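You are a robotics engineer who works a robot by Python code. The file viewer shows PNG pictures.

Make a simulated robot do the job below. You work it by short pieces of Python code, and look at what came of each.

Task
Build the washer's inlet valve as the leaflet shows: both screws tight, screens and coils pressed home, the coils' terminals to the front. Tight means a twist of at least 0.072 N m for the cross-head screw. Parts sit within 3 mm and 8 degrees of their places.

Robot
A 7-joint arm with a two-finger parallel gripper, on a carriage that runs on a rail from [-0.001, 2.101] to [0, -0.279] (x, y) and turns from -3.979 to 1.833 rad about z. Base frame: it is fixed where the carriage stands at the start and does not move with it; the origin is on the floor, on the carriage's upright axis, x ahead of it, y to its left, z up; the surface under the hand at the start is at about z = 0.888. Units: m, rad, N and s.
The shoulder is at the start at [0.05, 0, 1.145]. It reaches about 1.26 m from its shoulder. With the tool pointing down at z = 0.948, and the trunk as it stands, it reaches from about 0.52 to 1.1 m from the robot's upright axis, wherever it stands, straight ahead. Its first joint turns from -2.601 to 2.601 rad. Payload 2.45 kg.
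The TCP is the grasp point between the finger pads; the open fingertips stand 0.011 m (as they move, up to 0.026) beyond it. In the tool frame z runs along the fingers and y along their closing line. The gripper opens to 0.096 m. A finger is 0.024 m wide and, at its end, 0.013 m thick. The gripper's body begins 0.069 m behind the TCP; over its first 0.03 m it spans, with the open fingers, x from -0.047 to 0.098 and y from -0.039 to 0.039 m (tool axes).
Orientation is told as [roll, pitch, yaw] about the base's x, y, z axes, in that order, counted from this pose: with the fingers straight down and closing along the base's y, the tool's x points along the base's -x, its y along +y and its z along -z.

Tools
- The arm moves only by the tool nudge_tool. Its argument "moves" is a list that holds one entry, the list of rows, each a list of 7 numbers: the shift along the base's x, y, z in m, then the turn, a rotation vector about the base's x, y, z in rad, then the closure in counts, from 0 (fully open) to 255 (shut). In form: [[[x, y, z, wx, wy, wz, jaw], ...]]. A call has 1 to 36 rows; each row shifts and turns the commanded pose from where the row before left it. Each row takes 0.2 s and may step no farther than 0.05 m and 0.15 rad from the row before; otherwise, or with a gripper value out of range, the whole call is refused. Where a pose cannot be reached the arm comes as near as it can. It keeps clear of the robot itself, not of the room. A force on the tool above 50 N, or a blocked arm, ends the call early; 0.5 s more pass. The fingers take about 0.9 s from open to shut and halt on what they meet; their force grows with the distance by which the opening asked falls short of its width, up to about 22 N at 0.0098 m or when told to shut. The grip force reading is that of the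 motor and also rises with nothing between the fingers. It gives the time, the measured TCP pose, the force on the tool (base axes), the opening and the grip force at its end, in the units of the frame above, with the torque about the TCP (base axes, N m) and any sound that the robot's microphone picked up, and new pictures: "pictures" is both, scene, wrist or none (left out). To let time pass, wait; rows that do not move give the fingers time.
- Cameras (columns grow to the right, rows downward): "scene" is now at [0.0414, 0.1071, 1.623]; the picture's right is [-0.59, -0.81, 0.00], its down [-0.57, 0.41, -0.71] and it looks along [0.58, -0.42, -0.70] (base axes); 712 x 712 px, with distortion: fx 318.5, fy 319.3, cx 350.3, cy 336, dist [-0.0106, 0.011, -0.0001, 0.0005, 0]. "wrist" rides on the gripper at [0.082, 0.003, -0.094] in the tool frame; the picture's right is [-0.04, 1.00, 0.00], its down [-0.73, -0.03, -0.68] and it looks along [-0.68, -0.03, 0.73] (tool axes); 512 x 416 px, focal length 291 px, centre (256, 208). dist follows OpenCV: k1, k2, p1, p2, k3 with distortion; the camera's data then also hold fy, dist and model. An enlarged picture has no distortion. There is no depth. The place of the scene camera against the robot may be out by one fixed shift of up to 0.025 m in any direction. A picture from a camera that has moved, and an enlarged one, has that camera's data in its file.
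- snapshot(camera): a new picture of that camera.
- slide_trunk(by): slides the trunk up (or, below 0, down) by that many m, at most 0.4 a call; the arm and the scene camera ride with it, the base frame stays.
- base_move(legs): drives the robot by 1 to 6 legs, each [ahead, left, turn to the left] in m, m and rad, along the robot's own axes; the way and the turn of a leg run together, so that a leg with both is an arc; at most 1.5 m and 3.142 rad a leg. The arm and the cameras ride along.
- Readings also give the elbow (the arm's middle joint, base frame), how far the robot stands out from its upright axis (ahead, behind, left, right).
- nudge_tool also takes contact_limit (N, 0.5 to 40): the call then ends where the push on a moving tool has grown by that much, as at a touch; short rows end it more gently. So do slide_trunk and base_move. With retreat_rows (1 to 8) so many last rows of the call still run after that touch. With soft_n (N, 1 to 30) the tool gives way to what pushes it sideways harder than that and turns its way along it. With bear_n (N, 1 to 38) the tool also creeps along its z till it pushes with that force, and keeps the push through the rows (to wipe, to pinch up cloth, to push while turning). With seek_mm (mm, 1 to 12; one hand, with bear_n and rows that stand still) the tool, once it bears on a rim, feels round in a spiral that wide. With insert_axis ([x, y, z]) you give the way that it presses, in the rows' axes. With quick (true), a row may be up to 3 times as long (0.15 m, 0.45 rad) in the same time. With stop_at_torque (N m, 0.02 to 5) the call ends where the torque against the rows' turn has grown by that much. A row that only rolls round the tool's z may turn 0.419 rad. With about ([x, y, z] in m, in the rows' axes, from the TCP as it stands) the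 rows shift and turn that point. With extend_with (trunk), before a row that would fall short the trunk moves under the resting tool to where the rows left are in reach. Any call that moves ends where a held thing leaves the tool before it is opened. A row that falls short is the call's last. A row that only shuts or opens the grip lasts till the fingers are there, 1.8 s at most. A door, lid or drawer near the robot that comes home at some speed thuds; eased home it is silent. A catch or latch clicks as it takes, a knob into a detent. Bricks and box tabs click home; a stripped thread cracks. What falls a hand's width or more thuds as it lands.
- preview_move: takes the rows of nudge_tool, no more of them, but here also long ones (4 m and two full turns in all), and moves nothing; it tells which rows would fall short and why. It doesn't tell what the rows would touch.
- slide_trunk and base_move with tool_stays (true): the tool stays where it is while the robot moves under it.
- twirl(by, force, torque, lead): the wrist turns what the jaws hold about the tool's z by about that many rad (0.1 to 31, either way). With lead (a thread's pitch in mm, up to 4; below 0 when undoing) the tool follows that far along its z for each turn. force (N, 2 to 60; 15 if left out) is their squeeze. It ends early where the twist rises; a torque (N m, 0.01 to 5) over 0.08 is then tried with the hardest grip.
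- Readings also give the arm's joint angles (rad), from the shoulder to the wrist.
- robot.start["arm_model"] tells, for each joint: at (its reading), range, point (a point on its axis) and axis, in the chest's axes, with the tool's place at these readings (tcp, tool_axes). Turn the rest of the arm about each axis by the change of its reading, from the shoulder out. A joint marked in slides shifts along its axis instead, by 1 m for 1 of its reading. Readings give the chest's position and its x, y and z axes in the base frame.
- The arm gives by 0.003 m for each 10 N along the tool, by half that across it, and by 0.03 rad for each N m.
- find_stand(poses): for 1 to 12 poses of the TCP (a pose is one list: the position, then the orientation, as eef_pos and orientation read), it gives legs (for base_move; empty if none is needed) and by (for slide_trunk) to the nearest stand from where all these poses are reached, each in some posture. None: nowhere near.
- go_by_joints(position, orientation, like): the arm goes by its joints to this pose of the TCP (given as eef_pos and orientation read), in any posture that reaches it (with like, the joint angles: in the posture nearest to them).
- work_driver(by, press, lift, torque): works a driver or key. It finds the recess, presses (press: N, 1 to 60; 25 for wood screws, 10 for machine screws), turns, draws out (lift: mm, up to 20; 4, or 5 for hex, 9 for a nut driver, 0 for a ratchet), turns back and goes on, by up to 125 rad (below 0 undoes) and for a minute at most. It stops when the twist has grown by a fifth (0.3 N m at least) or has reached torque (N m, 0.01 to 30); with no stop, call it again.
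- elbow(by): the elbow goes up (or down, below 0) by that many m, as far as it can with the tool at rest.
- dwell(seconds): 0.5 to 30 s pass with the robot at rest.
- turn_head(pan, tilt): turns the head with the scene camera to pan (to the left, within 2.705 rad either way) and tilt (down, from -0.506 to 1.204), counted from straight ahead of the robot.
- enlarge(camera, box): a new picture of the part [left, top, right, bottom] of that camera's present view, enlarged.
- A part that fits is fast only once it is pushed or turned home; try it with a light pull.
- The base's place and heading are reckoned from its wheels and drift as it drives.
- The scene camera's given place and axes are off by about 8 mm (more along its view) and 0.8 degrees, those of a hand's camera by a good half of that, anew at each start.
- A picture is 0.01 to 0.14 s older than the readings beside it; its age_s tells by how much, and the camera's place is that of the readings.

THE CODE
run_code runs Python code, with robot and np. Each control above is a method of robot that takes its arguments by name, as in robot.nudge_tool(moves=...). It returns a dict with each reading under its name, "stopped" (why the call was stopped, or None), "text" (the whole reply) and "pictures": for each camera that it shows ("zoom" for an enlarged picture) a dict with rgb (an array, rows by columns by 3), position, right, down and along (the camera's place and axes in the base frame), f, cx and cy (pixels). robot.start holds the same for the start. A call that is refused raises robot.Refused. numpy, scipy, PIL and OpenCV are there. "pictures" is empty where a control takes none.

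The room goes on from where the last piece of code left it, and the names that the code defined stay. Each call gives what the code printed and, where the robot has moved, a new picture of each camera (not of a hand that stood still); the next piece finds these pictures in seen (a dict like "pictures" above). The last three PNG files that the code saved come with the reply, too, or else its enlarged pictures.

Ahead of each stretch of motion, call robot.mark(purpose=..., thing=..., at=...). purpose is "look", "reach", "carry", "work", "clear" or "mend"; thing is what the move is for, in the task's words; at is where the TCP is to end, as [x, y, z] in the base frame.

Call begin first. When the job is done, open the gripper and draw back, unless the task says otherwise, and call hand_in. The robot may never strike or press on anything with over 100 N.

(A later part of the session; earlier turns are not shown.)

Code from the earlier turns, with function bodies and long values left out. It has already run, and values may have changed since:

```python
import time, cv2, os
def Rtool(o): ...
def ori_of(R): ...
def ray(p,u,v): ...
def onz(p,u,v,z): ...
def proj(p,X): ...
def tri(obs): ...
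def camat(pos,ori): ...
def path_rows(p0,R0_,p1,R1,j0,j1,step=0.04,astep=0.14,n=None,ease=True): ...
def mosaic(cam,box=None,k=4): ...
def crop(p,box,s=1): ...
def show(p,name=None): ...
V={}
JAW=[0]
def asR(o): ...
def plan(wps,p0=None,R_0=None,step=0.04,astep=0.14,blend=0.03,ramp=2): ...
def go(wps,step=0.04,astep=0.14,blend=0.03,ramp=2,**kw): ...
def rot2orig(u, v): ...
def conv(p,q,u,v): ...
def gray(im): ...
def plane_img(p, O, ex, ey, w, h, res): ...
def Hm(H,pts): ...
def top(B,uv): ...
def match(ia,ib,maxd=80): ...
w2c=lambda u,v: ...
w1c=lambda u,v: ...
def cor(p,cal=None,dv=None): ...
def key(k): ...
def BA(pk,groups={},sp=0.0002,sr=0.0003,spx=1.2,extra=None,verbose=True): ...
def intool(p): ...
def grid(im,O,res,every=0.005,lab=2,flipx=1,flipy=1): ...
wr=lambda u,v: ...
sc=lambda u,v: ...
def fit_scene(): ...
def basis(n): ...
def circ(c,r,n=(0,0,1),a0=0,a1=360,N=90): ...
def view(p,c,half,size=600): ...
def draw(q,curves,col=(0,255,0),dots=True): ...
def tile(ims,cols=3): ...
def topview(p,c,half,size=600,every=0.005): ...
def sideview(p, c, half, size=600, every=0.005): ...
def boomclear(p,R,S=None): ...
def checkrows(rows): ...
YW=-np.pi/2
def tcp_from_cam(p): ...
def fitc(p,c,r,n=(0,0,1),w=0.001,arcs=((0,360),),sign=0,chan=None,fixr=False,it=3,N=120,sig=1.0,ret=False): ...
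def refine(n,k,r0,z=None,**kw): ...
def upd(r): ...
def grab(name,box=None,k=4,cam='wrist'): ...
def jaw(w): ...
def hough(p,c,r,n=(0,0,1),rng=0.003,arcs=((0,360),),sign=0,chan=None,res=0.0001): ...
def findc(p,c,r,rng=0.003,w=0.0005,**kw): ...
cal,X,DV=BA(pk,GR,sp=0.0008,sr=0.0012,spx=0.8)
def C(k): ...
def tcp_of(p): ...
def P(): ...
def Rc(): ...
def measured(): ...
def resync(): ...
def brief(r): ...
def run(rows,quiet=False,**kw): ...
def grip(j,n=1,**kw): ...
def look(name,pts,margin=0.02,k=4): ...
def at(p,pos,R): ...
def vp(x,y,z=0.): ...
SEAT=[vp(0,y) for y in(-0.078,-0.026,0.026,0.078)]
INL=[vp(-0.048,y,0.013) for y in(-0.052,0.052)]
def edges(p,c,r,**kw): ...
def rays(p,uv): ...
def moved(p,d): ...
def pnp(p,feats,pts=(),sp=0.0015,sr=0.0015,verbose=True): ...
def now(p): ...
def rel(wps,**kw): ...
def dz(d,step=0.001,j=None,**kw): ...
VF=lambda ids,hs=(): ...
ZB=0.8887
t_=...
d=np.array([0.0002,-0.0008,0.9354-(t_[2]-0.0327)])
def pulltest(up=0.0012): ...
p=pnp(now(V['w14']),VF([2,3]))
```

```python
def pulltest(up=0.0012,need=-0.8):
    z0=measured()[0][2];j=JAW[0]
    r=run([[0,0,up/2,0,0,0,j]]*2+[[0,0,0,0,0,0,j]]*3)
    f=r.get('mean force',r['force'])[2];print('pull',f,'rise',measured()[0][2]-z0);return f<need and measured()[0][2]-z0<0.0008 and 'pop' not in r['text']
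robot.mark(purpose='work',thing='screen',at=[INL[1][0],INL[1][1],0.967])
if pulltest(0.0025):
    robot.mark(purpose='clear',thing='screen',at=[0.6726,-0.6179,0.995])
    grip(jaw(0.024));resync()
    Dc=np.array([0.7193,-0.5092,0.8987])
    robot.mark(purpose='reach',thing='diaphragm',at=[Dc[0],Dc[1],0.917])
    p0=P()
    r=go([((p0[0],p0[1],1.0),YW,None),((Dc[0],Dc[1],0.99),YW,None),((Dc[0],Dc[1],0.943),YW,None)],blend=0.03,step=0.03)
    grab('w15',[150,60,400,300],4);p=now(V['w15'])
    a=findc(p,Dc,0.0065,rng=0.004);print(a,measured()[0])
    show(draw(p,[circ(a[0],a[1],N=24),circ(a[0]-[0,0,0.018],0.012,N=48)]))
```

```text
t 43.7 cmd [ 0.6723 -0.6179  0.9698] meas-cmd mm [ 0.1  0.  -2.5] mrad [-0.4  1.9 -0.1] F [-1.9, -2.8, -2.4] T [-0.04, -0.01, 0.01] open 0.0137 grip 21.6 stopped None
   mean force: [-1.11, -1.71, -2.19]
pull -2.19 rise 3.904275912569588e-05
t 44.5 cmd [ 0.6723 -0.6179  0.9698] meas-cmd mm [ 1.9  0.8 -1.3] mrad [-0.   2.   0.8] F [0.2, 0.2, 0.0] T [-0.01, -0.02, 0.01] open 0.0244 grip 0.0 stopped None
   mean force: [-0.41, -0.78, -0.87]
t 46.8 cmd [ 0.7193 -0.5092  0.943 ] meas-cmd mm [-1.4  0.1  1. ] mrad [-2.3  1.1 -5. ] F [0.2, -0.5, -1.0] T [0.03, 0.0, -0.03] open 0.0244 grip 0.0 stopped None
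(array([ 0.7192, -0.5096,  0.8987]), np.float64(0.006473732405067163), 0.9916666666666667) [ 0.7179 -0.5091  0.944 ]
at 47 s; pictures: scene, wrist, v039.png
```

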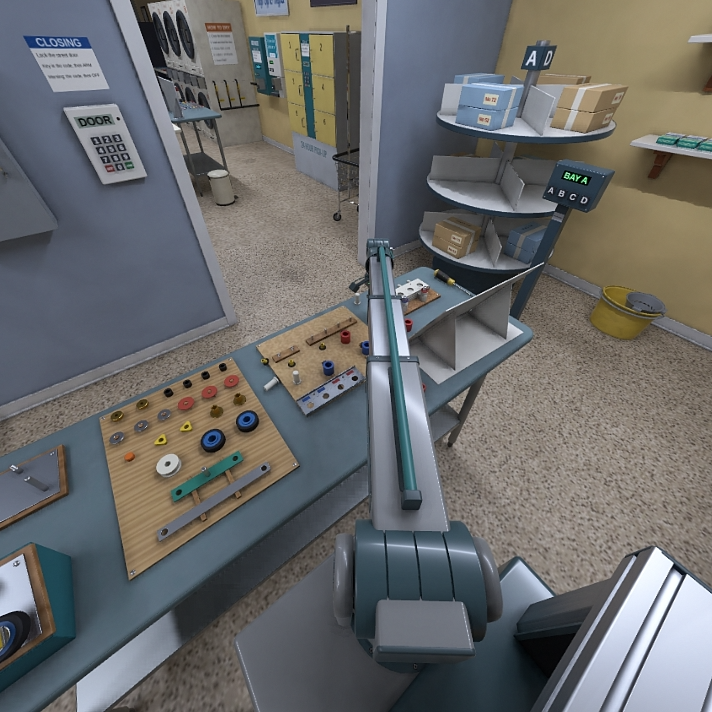

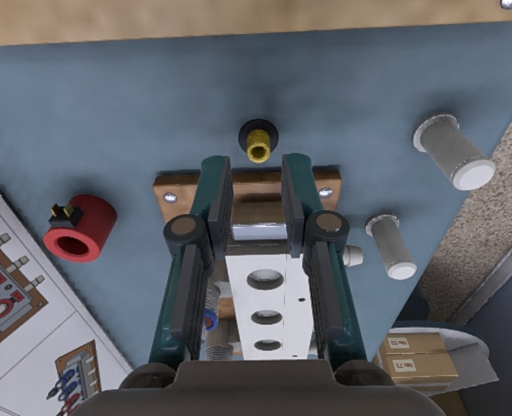

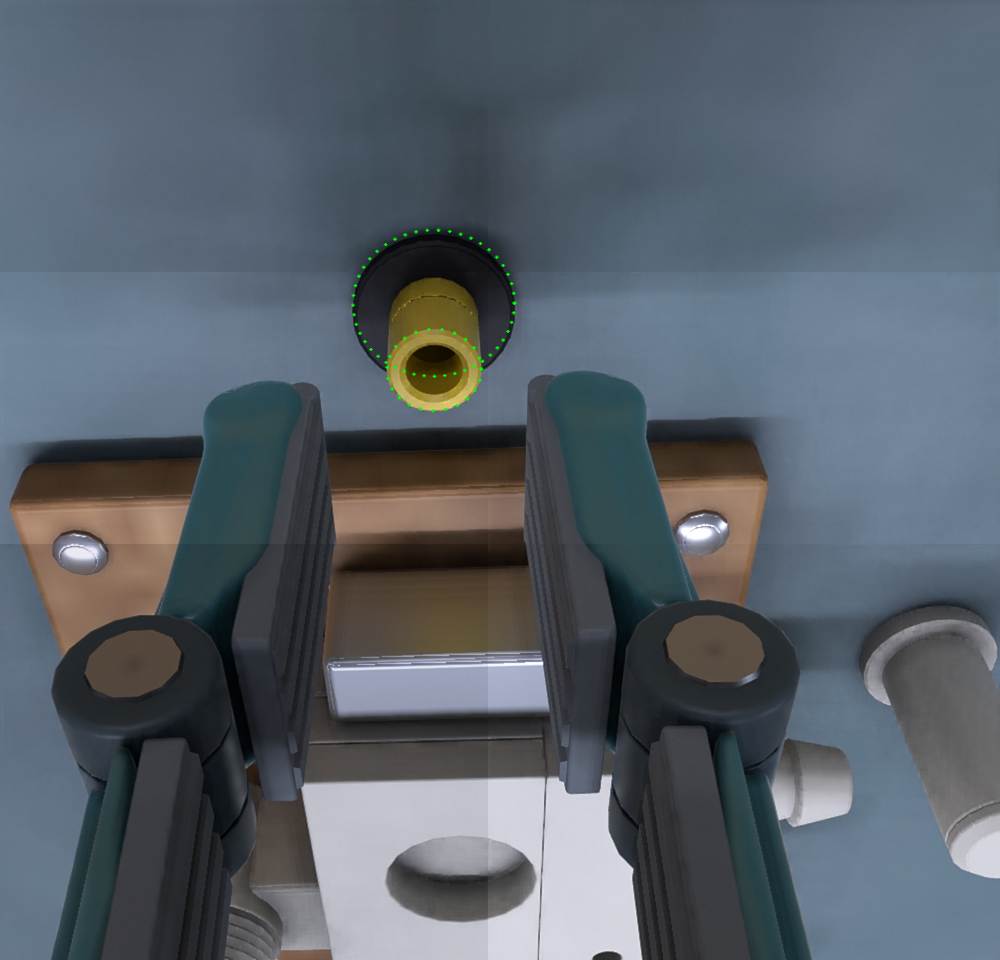

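```python
def sized(p,c,rf,rt): return p['position']+(c-p['position'])*rt/rf
def descend(dv,**kw):
    return rel([([dv[0],dv[1],dv[2]*0.35],),(dv,)],step=0.012,blend=0.005,ramp=1,**kw)
def inhand_dia(name,zg=0.0185):
    pt=intool(V[name])
    c1,r1,q1=findc(pt,[0,0,zg],0.0065,rng=0.003,chan=(1,1,-1.5),arcs=((-60,60),(120,240)),sign=-1)
    c1=sized(pt,c1,r1,0.0065)
    c2,r2,q2=findc(pt,c1+[0,0,0.0172],0.012,rng=0.002,arcs=((-45,45),),fixr=True,sign=1)
    print('hub',c1*1e3,round(r1*1e3,3),round(q1,2),'disc',c2*1e3,round(q2,2));return c1,c2
def carry(tgt,zc=1.0,ori=None,j=None,lead=0.03,**kw):
    p0=P();tgt=np.array(tgt,float);ori=YW if ori is None else ori
    rows=plan([((p0[0],p0[1],max(zc-0.01,p0[2]+0.005)),None,None),((tgt[0],tgt[1],max(zc,tgt[2]+0.005)),ori,j),(tgt,ori,j)],blend=0.035,**kw)
    cl=checkrows(rows);assert cl[0]>0,cl
    return run(rows)
c1=sized(p,a[0],a[1],0.0065);dv=c1+[0,0,0.0185]-measured()[0];print(dv)
r=descend(dv)
r=grip(255)
look('g',[measured()[0]-[0,0,0.03]],0.02,6);h1,h2=inhand_dia('g')
robot.mark(purpose='carry',thing='diaphragm',at=[*SEAT[0][:2],0.953])
r=carry(SEAT[0]+[0,0,0.05],zc=1.005)
grab('h',[170,20,420,240],5);p=pnp(now(V['h']),VF([0,1],[0]));t_,R_=tcp_of(p);print(t_,ori_of(R_));h1,h2=inhand_dia('h')
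W1,W2=t_+R_@h1,t_+R_@h2;print(W1,W2,SEAT[0])
show(draw(view(p,SEAT[0]+[0,0,0.015],0.03,900),[circ(W1,0.0065,N=24),circ(W2,0.012,N=48),circ(SEAT[0],0.01255,N=48)]))
```

```text
[ 0.0013 -0.0008 -0.0273]
t 47.9 cmd [ 0.7206 -0.51    0.9157] meas-cmd mm [-1.  -0.3  0.3] mrad [-1.9  1.9 -4.9] F [1.1, 0.8, -0.3] T [-0.03, 0.02, 0.0] open 0.0244 grip 0.0 stopped None
t 48.7 cmd [ 0.7206 -0.51    0.9157] meas-cmd mm [-1.2 -0.3  0.2] mrad [ 4.8 -4.1 -4. ] F [-0.3, -0.2, 1.0] T [0.05, 0.01, -0.04] open 0.013 grip 21.4 stopped None
   mean force: [-0.15, 0.0, 0.34]
hub [ 0.1797  0.2222 18.1903] 6.518 0.76 disc [-0.0118  0.5227 35.3903] 1.0
t 51.4 cmd [ 0.7205 -0.7477  0.9744] meas-cmd mm [-0.1 -0.3  1. ] mrad [-0.5  0.3 -4.7] F [0.5, -0.5, -0.2] T [-0.01, -0.01, 0.0] open 0.013 grip 21.9 stopped None
  pnp [-0.94 -0.52 -1.34 -0.63 -0.18  1.92 -0.08 -0.02  0.05] sd [0.21 0.2  0.18 1.48 1.39 0.71] cost 18.9
[ 0.7196 -0.7486  0.9742] [-0.0001 -0.0011 -1.5736]
hub [-0.0345  0.0113 18.5083] 6.5 0.72 disc [-0.203   0.4947 35.7083] 1.0
[ 0.7196 -0.7486  0.9557] [ 0.7201 -0.7488  0.9385] [ 0.7205 -0.7477  0.9244]
at 51 s; pictures: scene, wrist, v040.png
```

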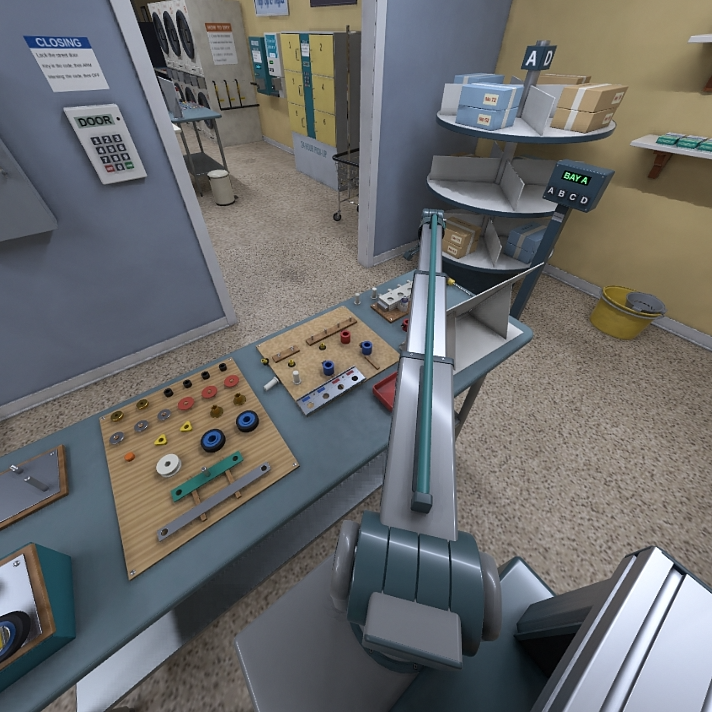

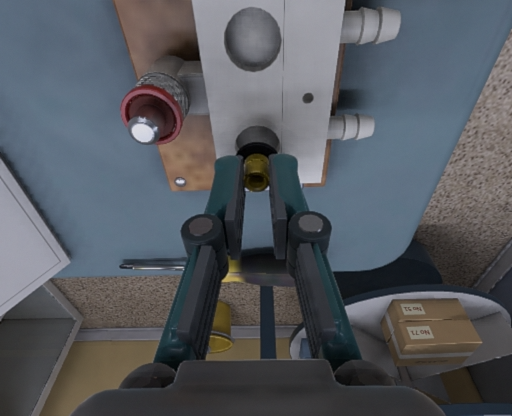

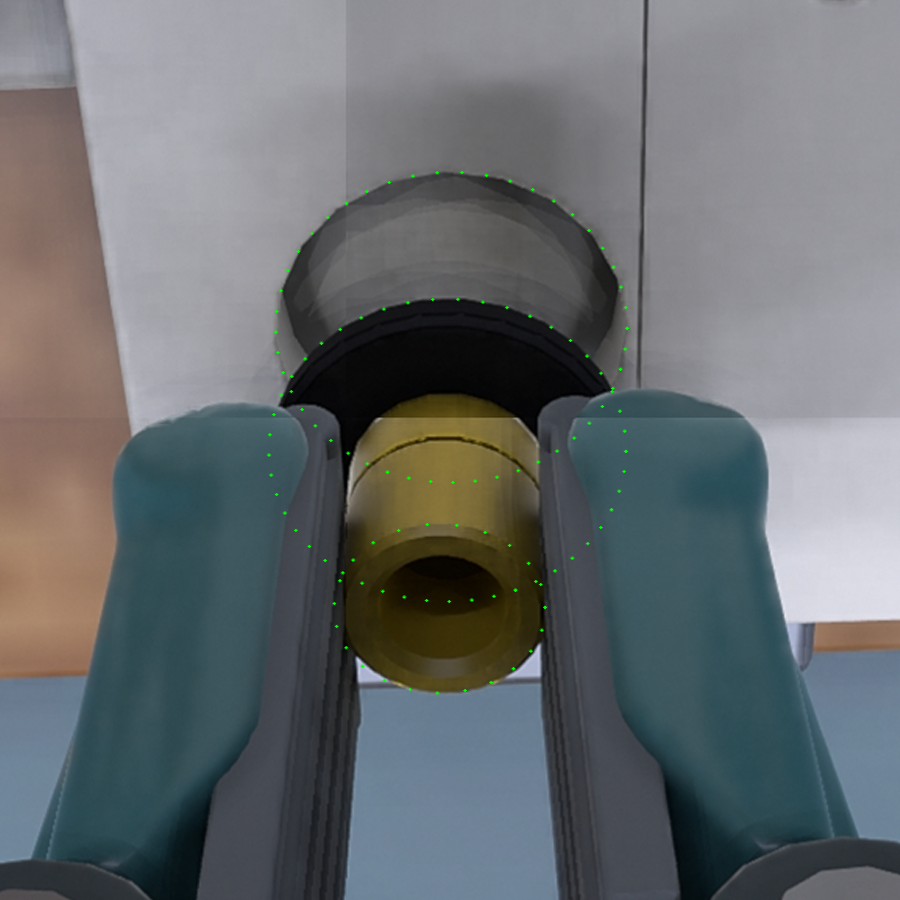

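```python
NEAR={'arcs':((5,175),)}
p=pnp(now(V['h']),[(SEAT[0],0.01255,NEAR)]+VF([1],[0]));t_,R_=tcp_of(p)
W2=t_+R_@np.array([-0.0001,0.0004,0.0357]);d=SEAT[0]-W2;print(d)
def insert(d,depth,lim=3,over=0.004,step=0.003):
    """d: from the part's foot to the hole's mouth"""
    return rel([([d[0],d[1],min(d[2]+0.007,d[2]*0.3)],),([d[0],d[1],d[2]-depth-over],)],step=step,blend=0.002,ramp=0,contact_limit=lim)
r=insert(d,0.008)
grab('i',[170,20,420,240],5);p=pnp(now(V['i']),VF([1],[0]),pts=[]);t_,R_=tcp_of(p);h1,h2=inhand_dia('i');print(t_,t_+R_@h1)
show(view(p,SEAT[0]+[0,0,0.005],0.03,900))
```

```text
pnp [-0.89 -0.58 -1.31 -0.24  0.13  1.74 -0.09 -0.02  0.05] sd [0.22 0.21 0.17 1.48 1.44 0.75] cost 14.8
[ 0.0004  0.001  -0.0141]
t 53.4 cmd [ 0.7203 -0.7463  0.961 ] meas-cmd mm [0. 0. 0.] mrad [0. 0. 0.] F [0.1, -0.4, 0.0] T [-0.04, 0.0, 0.0] open 0.013 grip 22.2 stopped stopped in row 8: the force on the tool changed by as much as was asked; the commanded pose now lies on the row's line, as far along as the tool got
   stopped in row 8: the force on the tool changed by as much as was asked; the commanded pose now lies on the row's line, as far along as the tool got
  pnp [-1.02 -1.01 -1.44 -0.16  0.21  0.31 -0.02  0.05] sd [0.2  0.19 0.18 1.49 1.49 0.95] cost 10.9
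hub [-0.609   0.2599 19.4917] 6.443 0.84 disc [-0.4678  0.4009 36.6917] 1.0
[ 0.7192 -0.7473  0.9596] [ 0.7195 -0.7479  0.9401]
at 53 s; pictures: scene, wrist, v041.png
```

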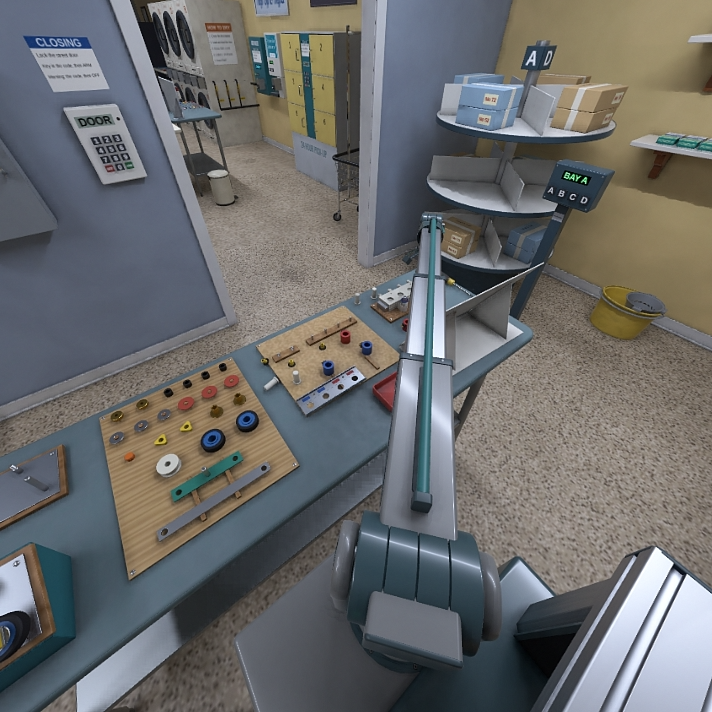

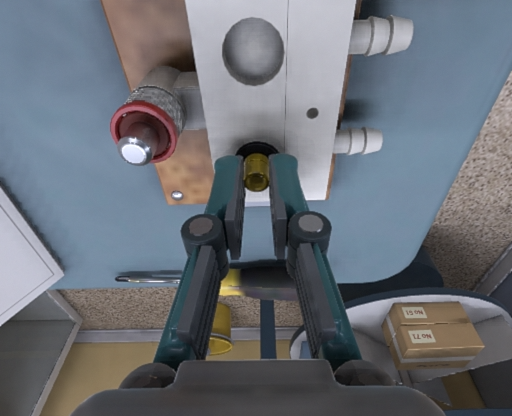

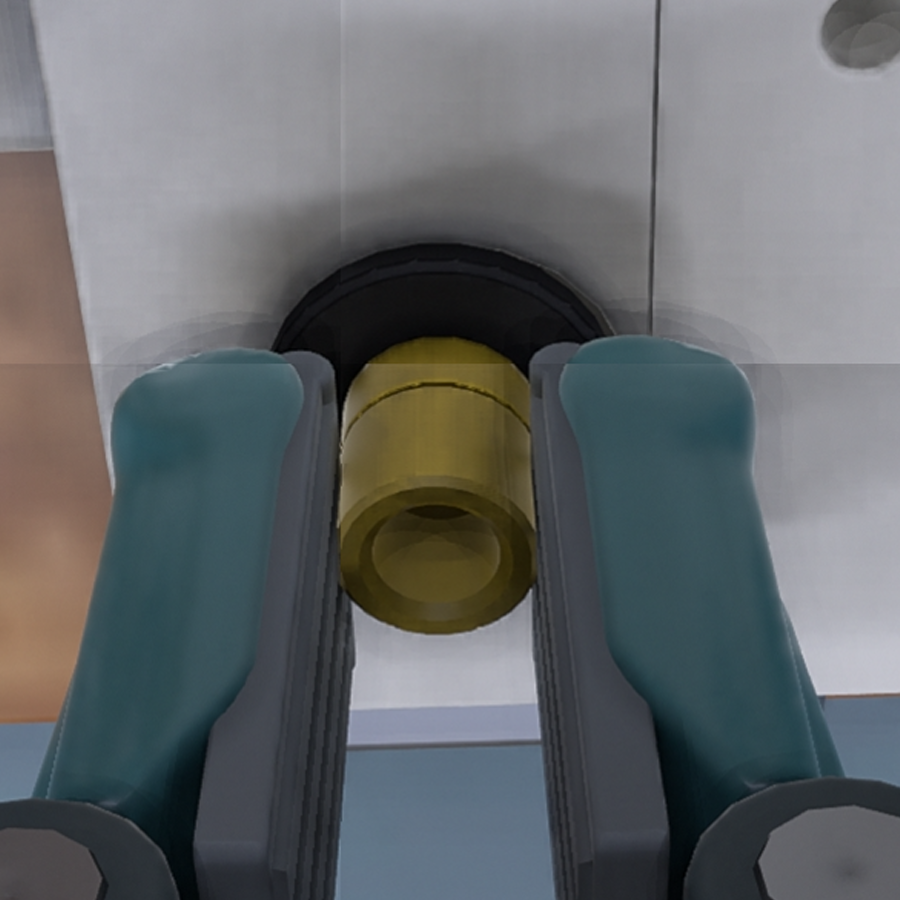

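```python
d=SEAT[0]-(t_+R_@np.array([-0.0001,0.0004,0.0357]));print(d)
r=run([[0.0004,-0.0001,0,0,0,0,255]]*3+[[0,0,0,0,0,0,255]]*5,bear_n=2.5)
grab('i',[170,20,420,240],5);p=pnp(now(V['i']),VF([1],[0]));t_,R_=tcp_of(p);h1,h2=inhand_dia('i');print(t_,t_+R_@h1)
show(view(p,SEAT[0]+[0,0,0.005],0.03,900))
```

```text
[ 0.0009 -0.0003  0.0005]
t 55.2 cmd [ 0.7213 -0.7474  0.96  ] meas-cmd mm [0. 0. 0.] mrad [0. 0. 0.] F [-0.7, 0.0, 3.2] T [0.09, 0.04, -0.01] open 0.013 grip 21.7 stopped None
   mean force: [-1.36, 0.83, 2.52]
  pnp [-1.33  0.18 -0.62  0.05  0.33  0.49 -0.03  0.04] sd [0.21 0.19 0.18 1.48 1.52 0.96] cost 9.4
hub [-0.6312  0.2566 19.516 ] 6.442 0.82 disc [-0.48    0.3873 36.716 ] 1.0
[ 0.72   -0.7473  0.9594] [ 0.7202 -0.7479  0.9398]
at 55 s; pictures: scene, wrist, v042.png
```

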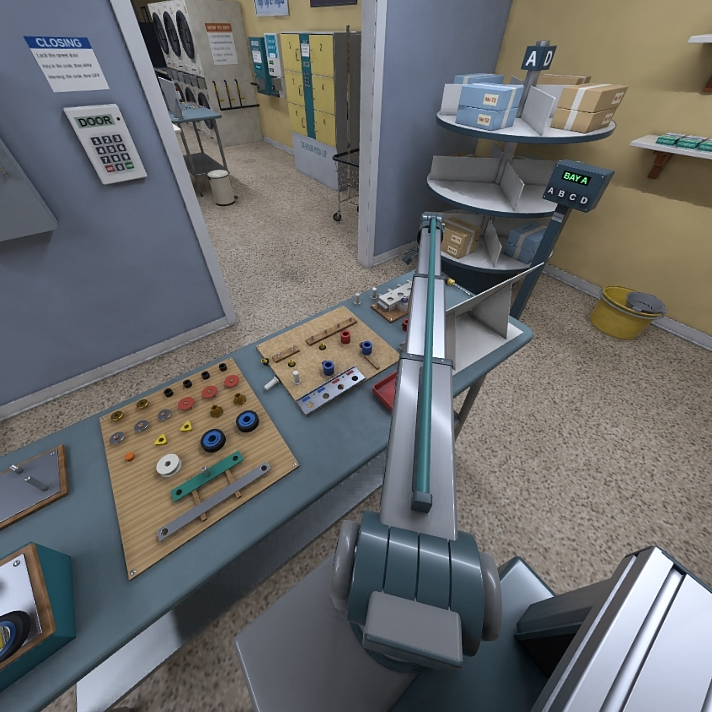

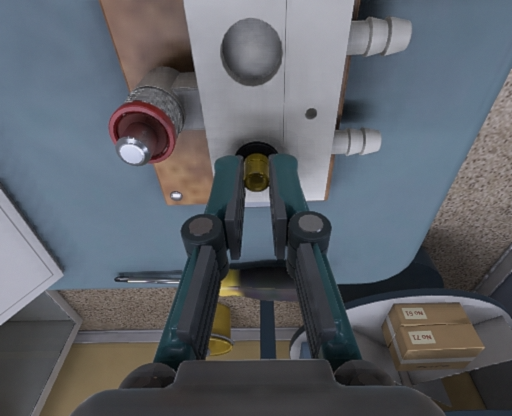

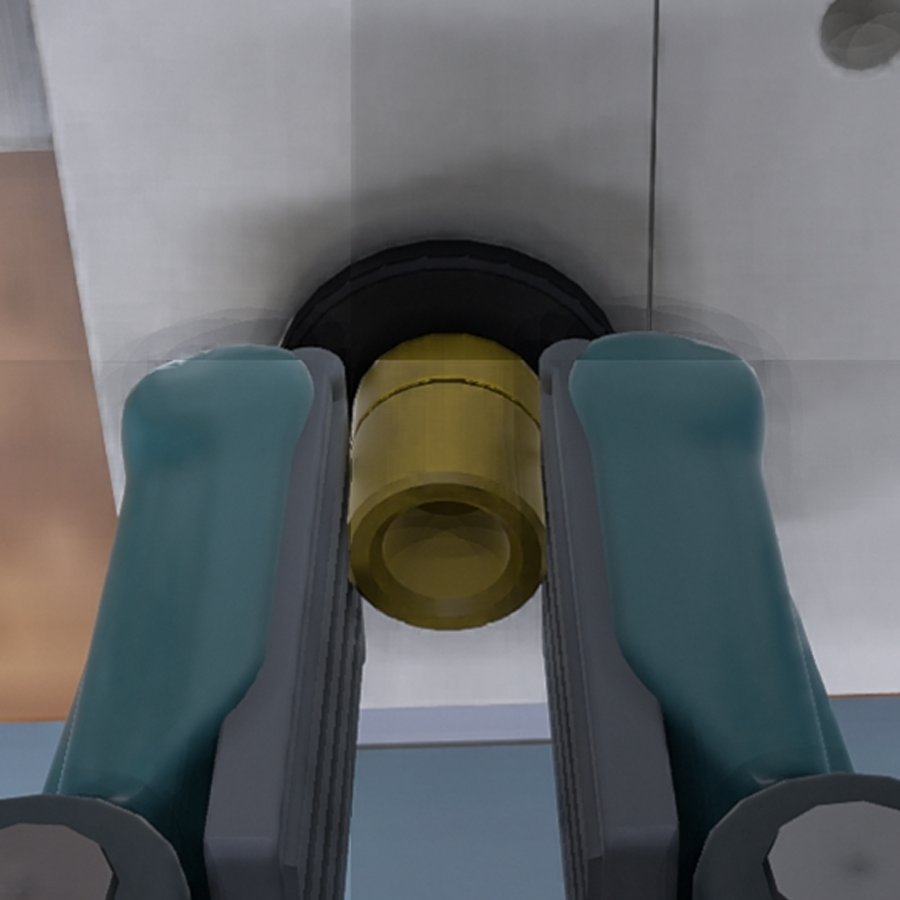

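```python
r=run([[0,-0.0003,0,0,0,0,255]]*3+[[0,0,0,0,0,0,255]]*5,bear_n=2.5)
grab('i',[170,20,420,240],5);p=pnp(now(V['i']),VF([1],[0]));t_,R_=tcp_of(p);h1,h2=inhand_dia('i');print(t_,t_+R_@h1)
show(view(p,SEAT[0]+[0,0,0.005],0.03,900))
```

```text
t 57.0 cmd [ 0.7218 -0.7478  0.9599] meas-cmd mm [0. 0. 0.] mrad [0. 0. 0.] F [-1.3, 0.0, 2.3] T [0.07, 0.05, 0.0] open 0.013 grip 21.6 stopped None
   mean force: [-1.39, 0.46, 2.22]
  pnp [-1.37  0.22 -0.54 -0.04  0.31  0.25 -0.03  0.04] sd [0.21 0.19 0.18 1.47 1.52 0.94] cost 8.6
hub [-0.7978  0.259  19.7186] 6.43 0.75 disc [-0.5911  0.4113 36.9186] 1.0
[ 0.7204 -0.7476  0.9594] [ 0.7206 -0.7483  0.9397]
at 57 s; pictures: scene, wrist, v043.png
```

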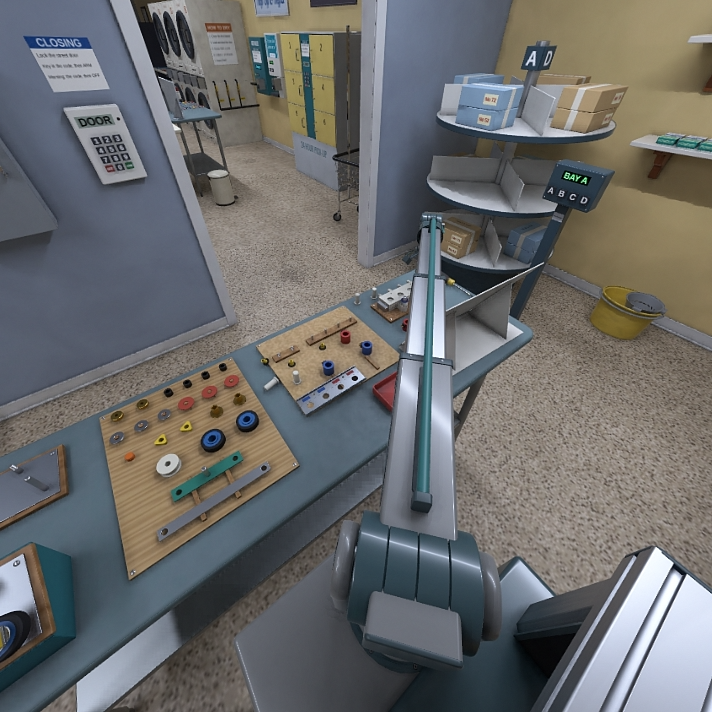

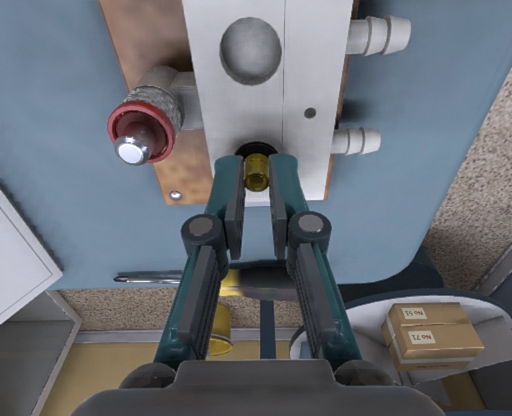

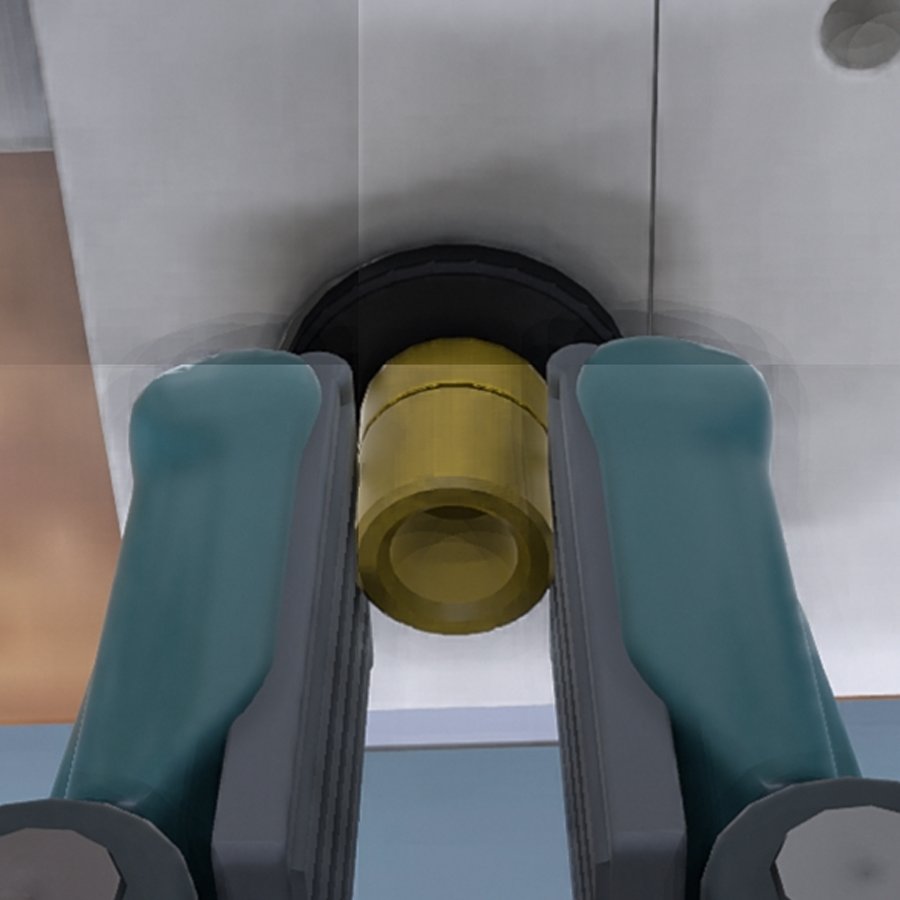

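```python
look('i2',[SEAT[0]+[0,0.006,0]],0.016,6);q=dict(V['i2']);q.update({k:p[k] for k in('position','right','down','along')})
res=0.00003;O=SEAT[0]+[-0.015,0.016,0]
im,_=plane_img(q,O,[1,0,0],[0,-1,0],1000,500,res);im=(255*(im/255.)**0.6).astype(np.uint8)
for pt_ in circ(SEAT[0],0.01255,N=73): cv2.circle(im,(int((pt_[0]-O[0])/res),int((O[1]-pt_[1])/res)),1,(0,255,0),-1)
show(im)
print(findc(q,SEAT[0],0.012,arcs=((35,145),),sign=1,rng=0.001))
print(findc(q,SEAT[0],0.012,arcs=((35,145),),sign=1,rng=0.001,fixr=True),SEAT[0])
w3=C('w3');a=findc(w3,X['Db'],0.0065);print(a)
for z in (0.0,0.001,0.002): print(z,findc(w3,[a[0][0],a[0][1],ZB+z],0.012,arcs=((-50,130),),sign=1,rng=0.001))
show(draw(view(w3,a[0]-[0,0,0.012],0.02,900),[circ([a[0][0],a[0][1],ZB],0.012,N=73)]))
```

```text
(array([ 0.7209, -0.7473,  0.9244]), np.float64(0.012196154645594794), 1.0)
(array([ 0.7209, -0.7471,  0.9244]), 0.012, 1.0) [ 0.7205 -0.7477  0.9244]
(array([ 0.6888, -0.1433,  0.9069]), np.float64(0.006456715623178926), 1.0)
0.0 (array([ 0.6879, -0.1438,  0.8887]), np.float64(0.012009012128121022), 0.9666666666666667)
0.001 (array([ 0.6885, -0.1434,  0.8897]), np.float64(0.01193440882901392), 0.9666666666666667)
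0.002 (array([ 0.6892, -0.1431,  0.8907]), np.float64(0.011859806215797873), 0.9666666666666667)
at 57 s; pictures: v044.png, v045.png
```

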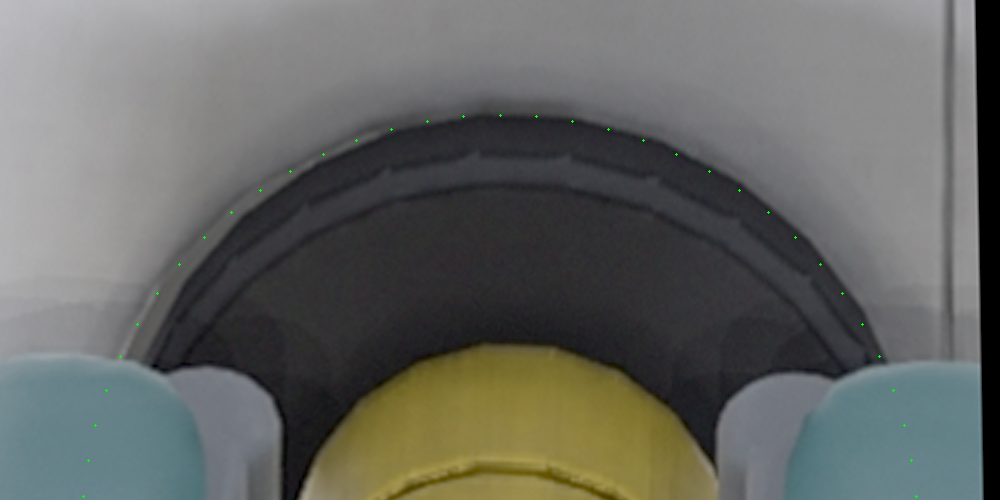

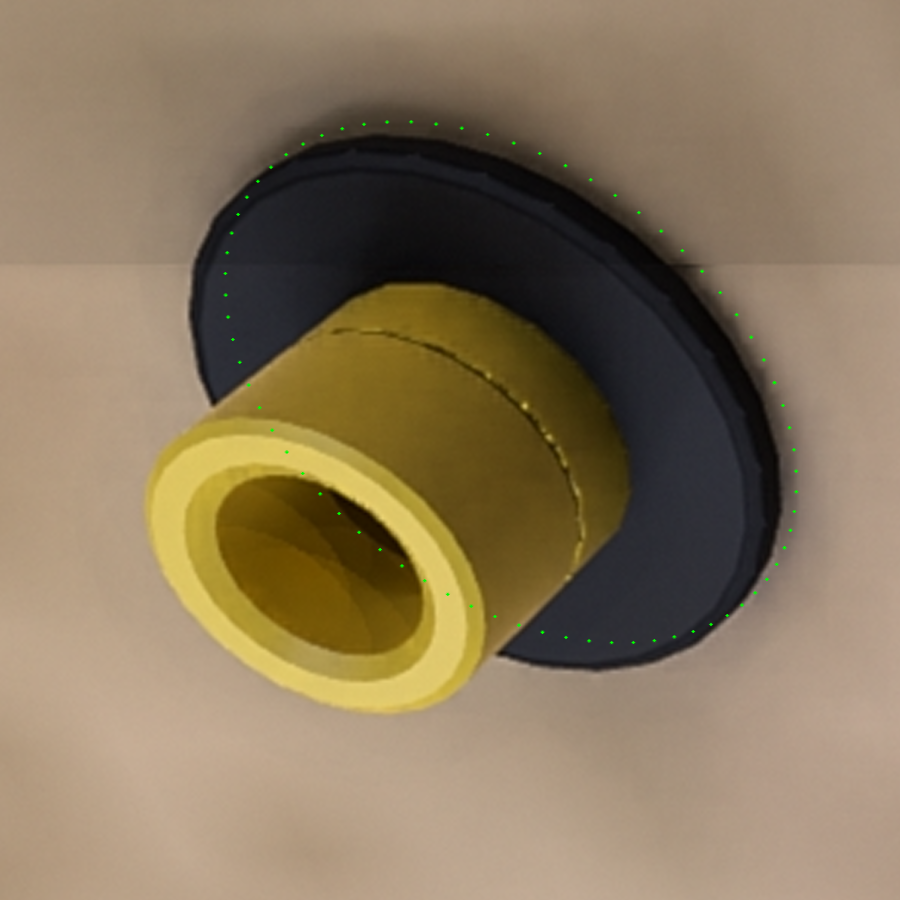

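```python
r=run([[-0.00027,-0.0003,0,0,0,0,255]]*3+[[0,0,0,0,0,0,255]]*5,bear_n=2.0)
grab('i',[170,20,420,240],5);p=pnp(now(V['i']),VF([1],[0]));t_,R_=tcp_of(p);h1,h2=inhand_dia('i');print(t_,t_+R_@h1)
show(view(p,SEAT[0]+[0,0,0.005],0.03,900))
```

```text
t 58.8 cmd [ 0.7209 -0.7489  0.9564] meas-cmd mm [0. 0. 0.] mrad [0. 0. 0.] F [-0.1, 0.4, -0.3] T [0.01, -0.02, -0.01] open 0.013 grip 21.8 stopped None
   mean force: [0.13, -0.02, 0.19]
  pnp [-1.64 -0.17 -0.37 -0.1   0.33  0.48 -0.03  0.05] sd [0.2  0.18 0.18 1.48 1.52 0.97] cost 11.1
hub [-0.7055  0.2641 19.5922] 6.437 0.79 disc [-0.9596  0.9477 36.7922] 0.97
[ 0.7193 -0.7491  0.956 ] [ 0.7195 -0.7498  0.9364]
at 59 s; pictures: scene, wrist, v046.png
```

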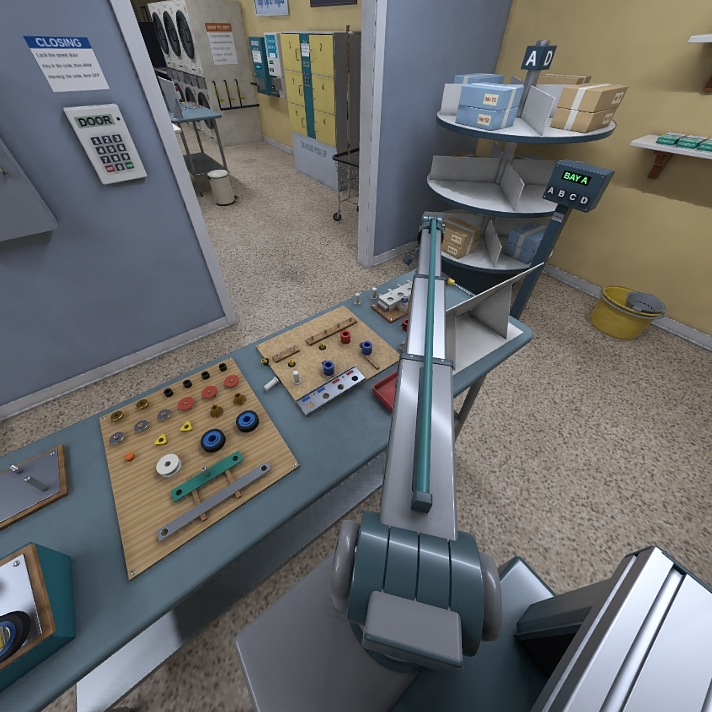

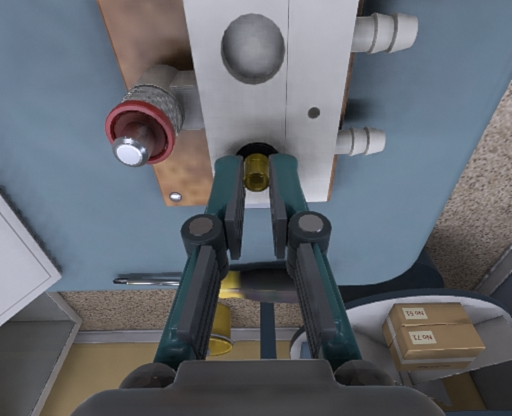

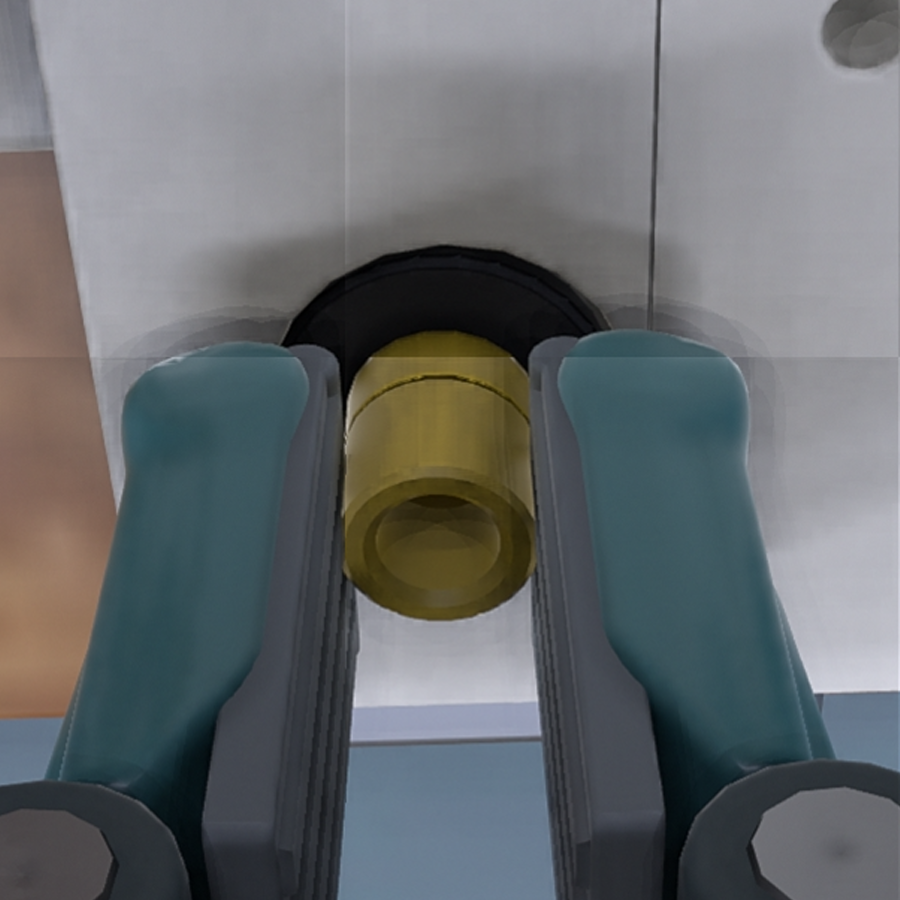

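```python
r=dz(-0.008,0.002,contact_limit=3)
grab('i',[170,20,420,240],5);p=pnp(now(V['i']),VF([1],[0]));t_,R_=tcp_of(p);h1,h2=inhand_dia('i');print(t_,t_+R_@h1)
show(view(p,SEAT[0]+[0,0,0.005],0.03,900))
```

```text
t 60.2 cmd [ 0.72   -0.7485  0.9539] meas-cmd mm [0. 0. 0.] mrad [0. 0. 0.] F [-1.0, 0.7, -0.1] T [-0.03, 0.02, 0.01] open 0.013 grip 21.1 stopped stopped in row 4: the force on the tool changed by as much as was asked; the commanded pose now lies on the row's line, as far along as the tool got
   stopped in row 4: the force on the tool changed by as much as was asked; the commanded pose now lies on the row's line, as far along as the tool got
  pnp [-0.66 -0.55 -1.39 -0.19  0.17 -0.21 -0.03  0.04] sd [0.19 0.18 0.17 1.49 1.48 0.94] cost 10.8
hub [ 2.3005  0.3008 15.8643] 6.656 0.7 disc [ 0.7488 -2.4616 33.0643] 0.77
[ 0.7193 -0.749   0.9525] [ 0.7196 -0.7467  0.9366]
at 60 s; pictures: scene, wrist, v047.png
```

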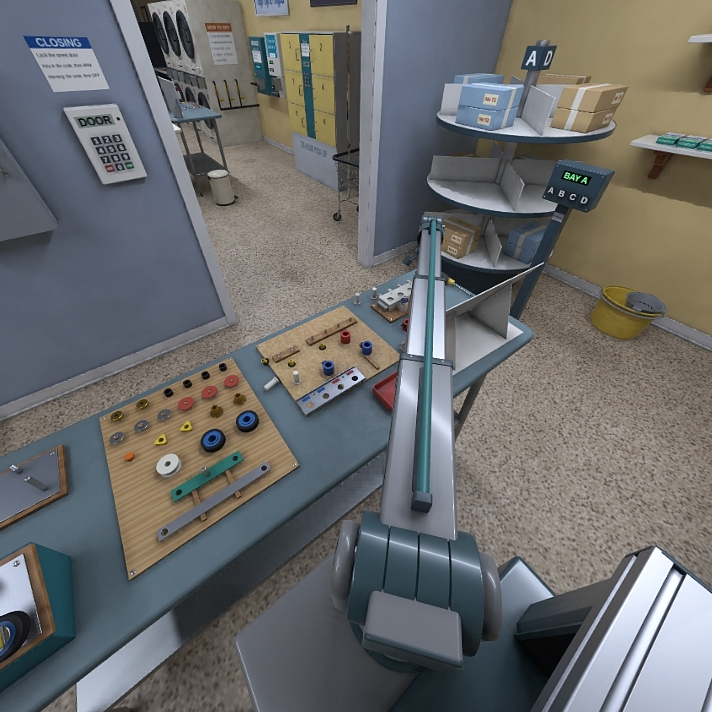

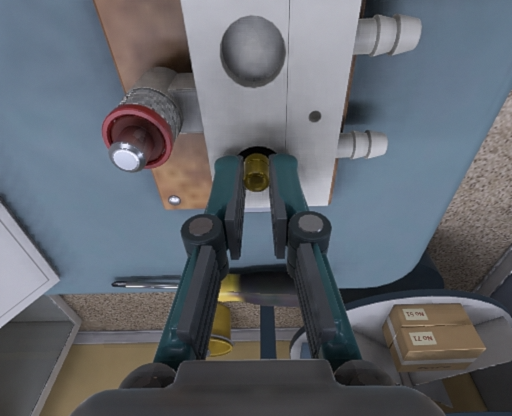

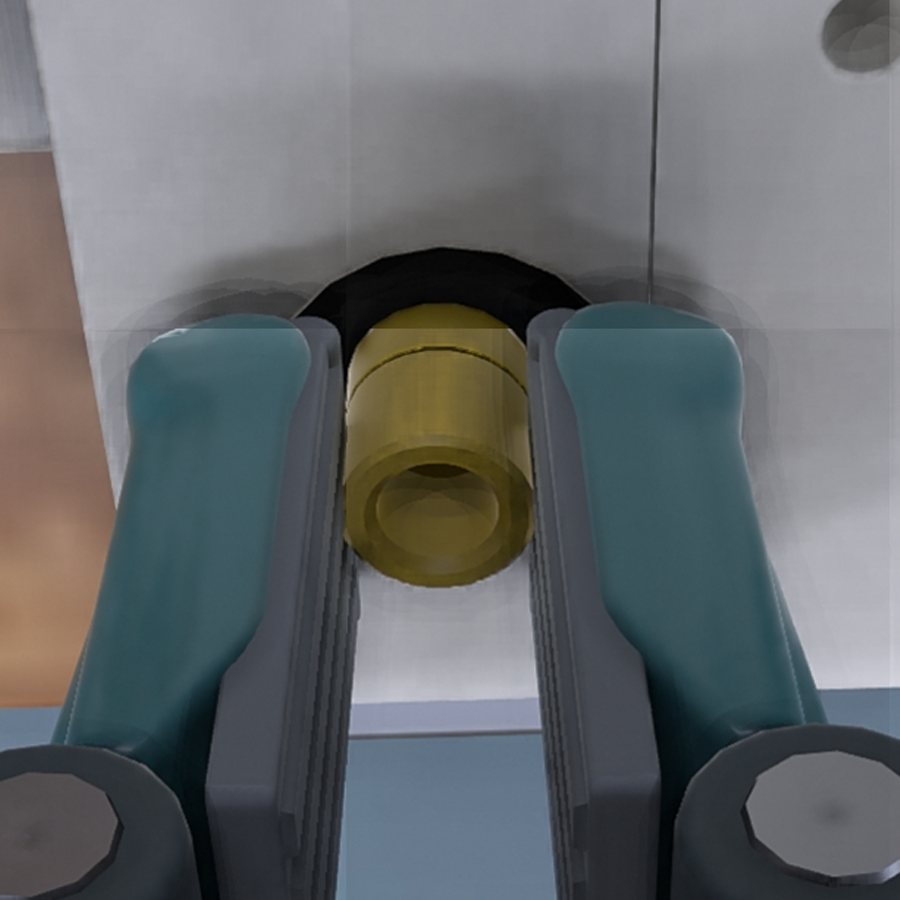

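```python
robot.mark(purpose='clear',thing='diaphragm',at=[*SEAT[0][:2],0.99])
grip(jaw(0.023))
grab('i',[170,20,420,240],5);p=pnp(now(V['i']),VF([1],[0])+[(SEAT[0],0.01255,{'arcs':((55,125),),'sign':1,'fixr':True})]);t_,R_=tcp_of(p)
a=findc(p,SEAT[0]+[0,0,0.01],0.0065,chan=(1,1,-1.5));print(t_,a,SEAT[0])
show(draw(view(p,SEAT[0]+[0,0,0.005],0.03,900),[circ(a[0],a[1],N=24),circ(SEAT[0],0.01255,N=48)]))
def fetch(part,zc=1.0,hz=0.045,j=None,ori=None):
    p0=P();ori=YW if ori is None else ori
    rows=plan([((p0[0],p0[1],zc),None,None),((part[0],part[1],max(zc-0.01,part[2]+hz+0.01)),ori,j),((part[0],part[1],part[2]+hz),ori,j)],blend=0.035)
    cl=checkrows(rows);assert cl[0]>0,cl
    return run(rows)
robot.mark(purpose='reach',thing='diaphragm',at=[*X['Da'][:2],0.925])
r=fetch(X['Da'],1.0)
p=now(look('f',[X['Da']-[0,0,0.008]],0.03,5))
a=findc(p,X['Da'],0.0065,rng=0.004);print(a,measured()[0])
show(draw(p,[circ(a[0],a[1],N=24),circ(a[0]-[0,0,0.0167],0.012,N=48)]))
```

```text
t 60.9 cmd [ 0.72   -0.7485  0.9539] meas-cmd mm [-0.  0.  0.] mrad [ 0.  0. -0.] F [-0.6, 0.1, -0.2] T [0.02, 0.05, 0.01] open 0.023 grip 0.0 stopped None
   mean force: [0.21, -0.33, 0.22]
  pnp [-0.72 -0.63 -1.49  0.08 -0.34 -0.06 -0.04  0.05 -0.06] sd [0.2  0.18 0.17 1.47 1.5  0.84] cost 14.9
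[ 0.7193 -0.7491  0.9524] (array([ 0.7199, -0.7479,  0.9344]), np.float64(0.006437829397241893), 0.775) [ 0.7205 -0.7477  0.9244]
t 64.8 cmd [ 0.6921 -0.2633  0.9519] meas-cmd mm [ 0.6 -0.7 -1.1] mrad [-0.4  1.2 -4.9] F [-0.2, 0.0, 0.4] T [-0.01, -0.02, 0.02] open 0.023 grip 0.1 stopped None
(array([ 0.6915, -0.2633,  0.9069]), np.float64(0.006424270142344629), 0.975) [ 0.6927 -0.264   0.9508]
at 65 s; pictures: scene, wrist, v048.png, v049.png
```

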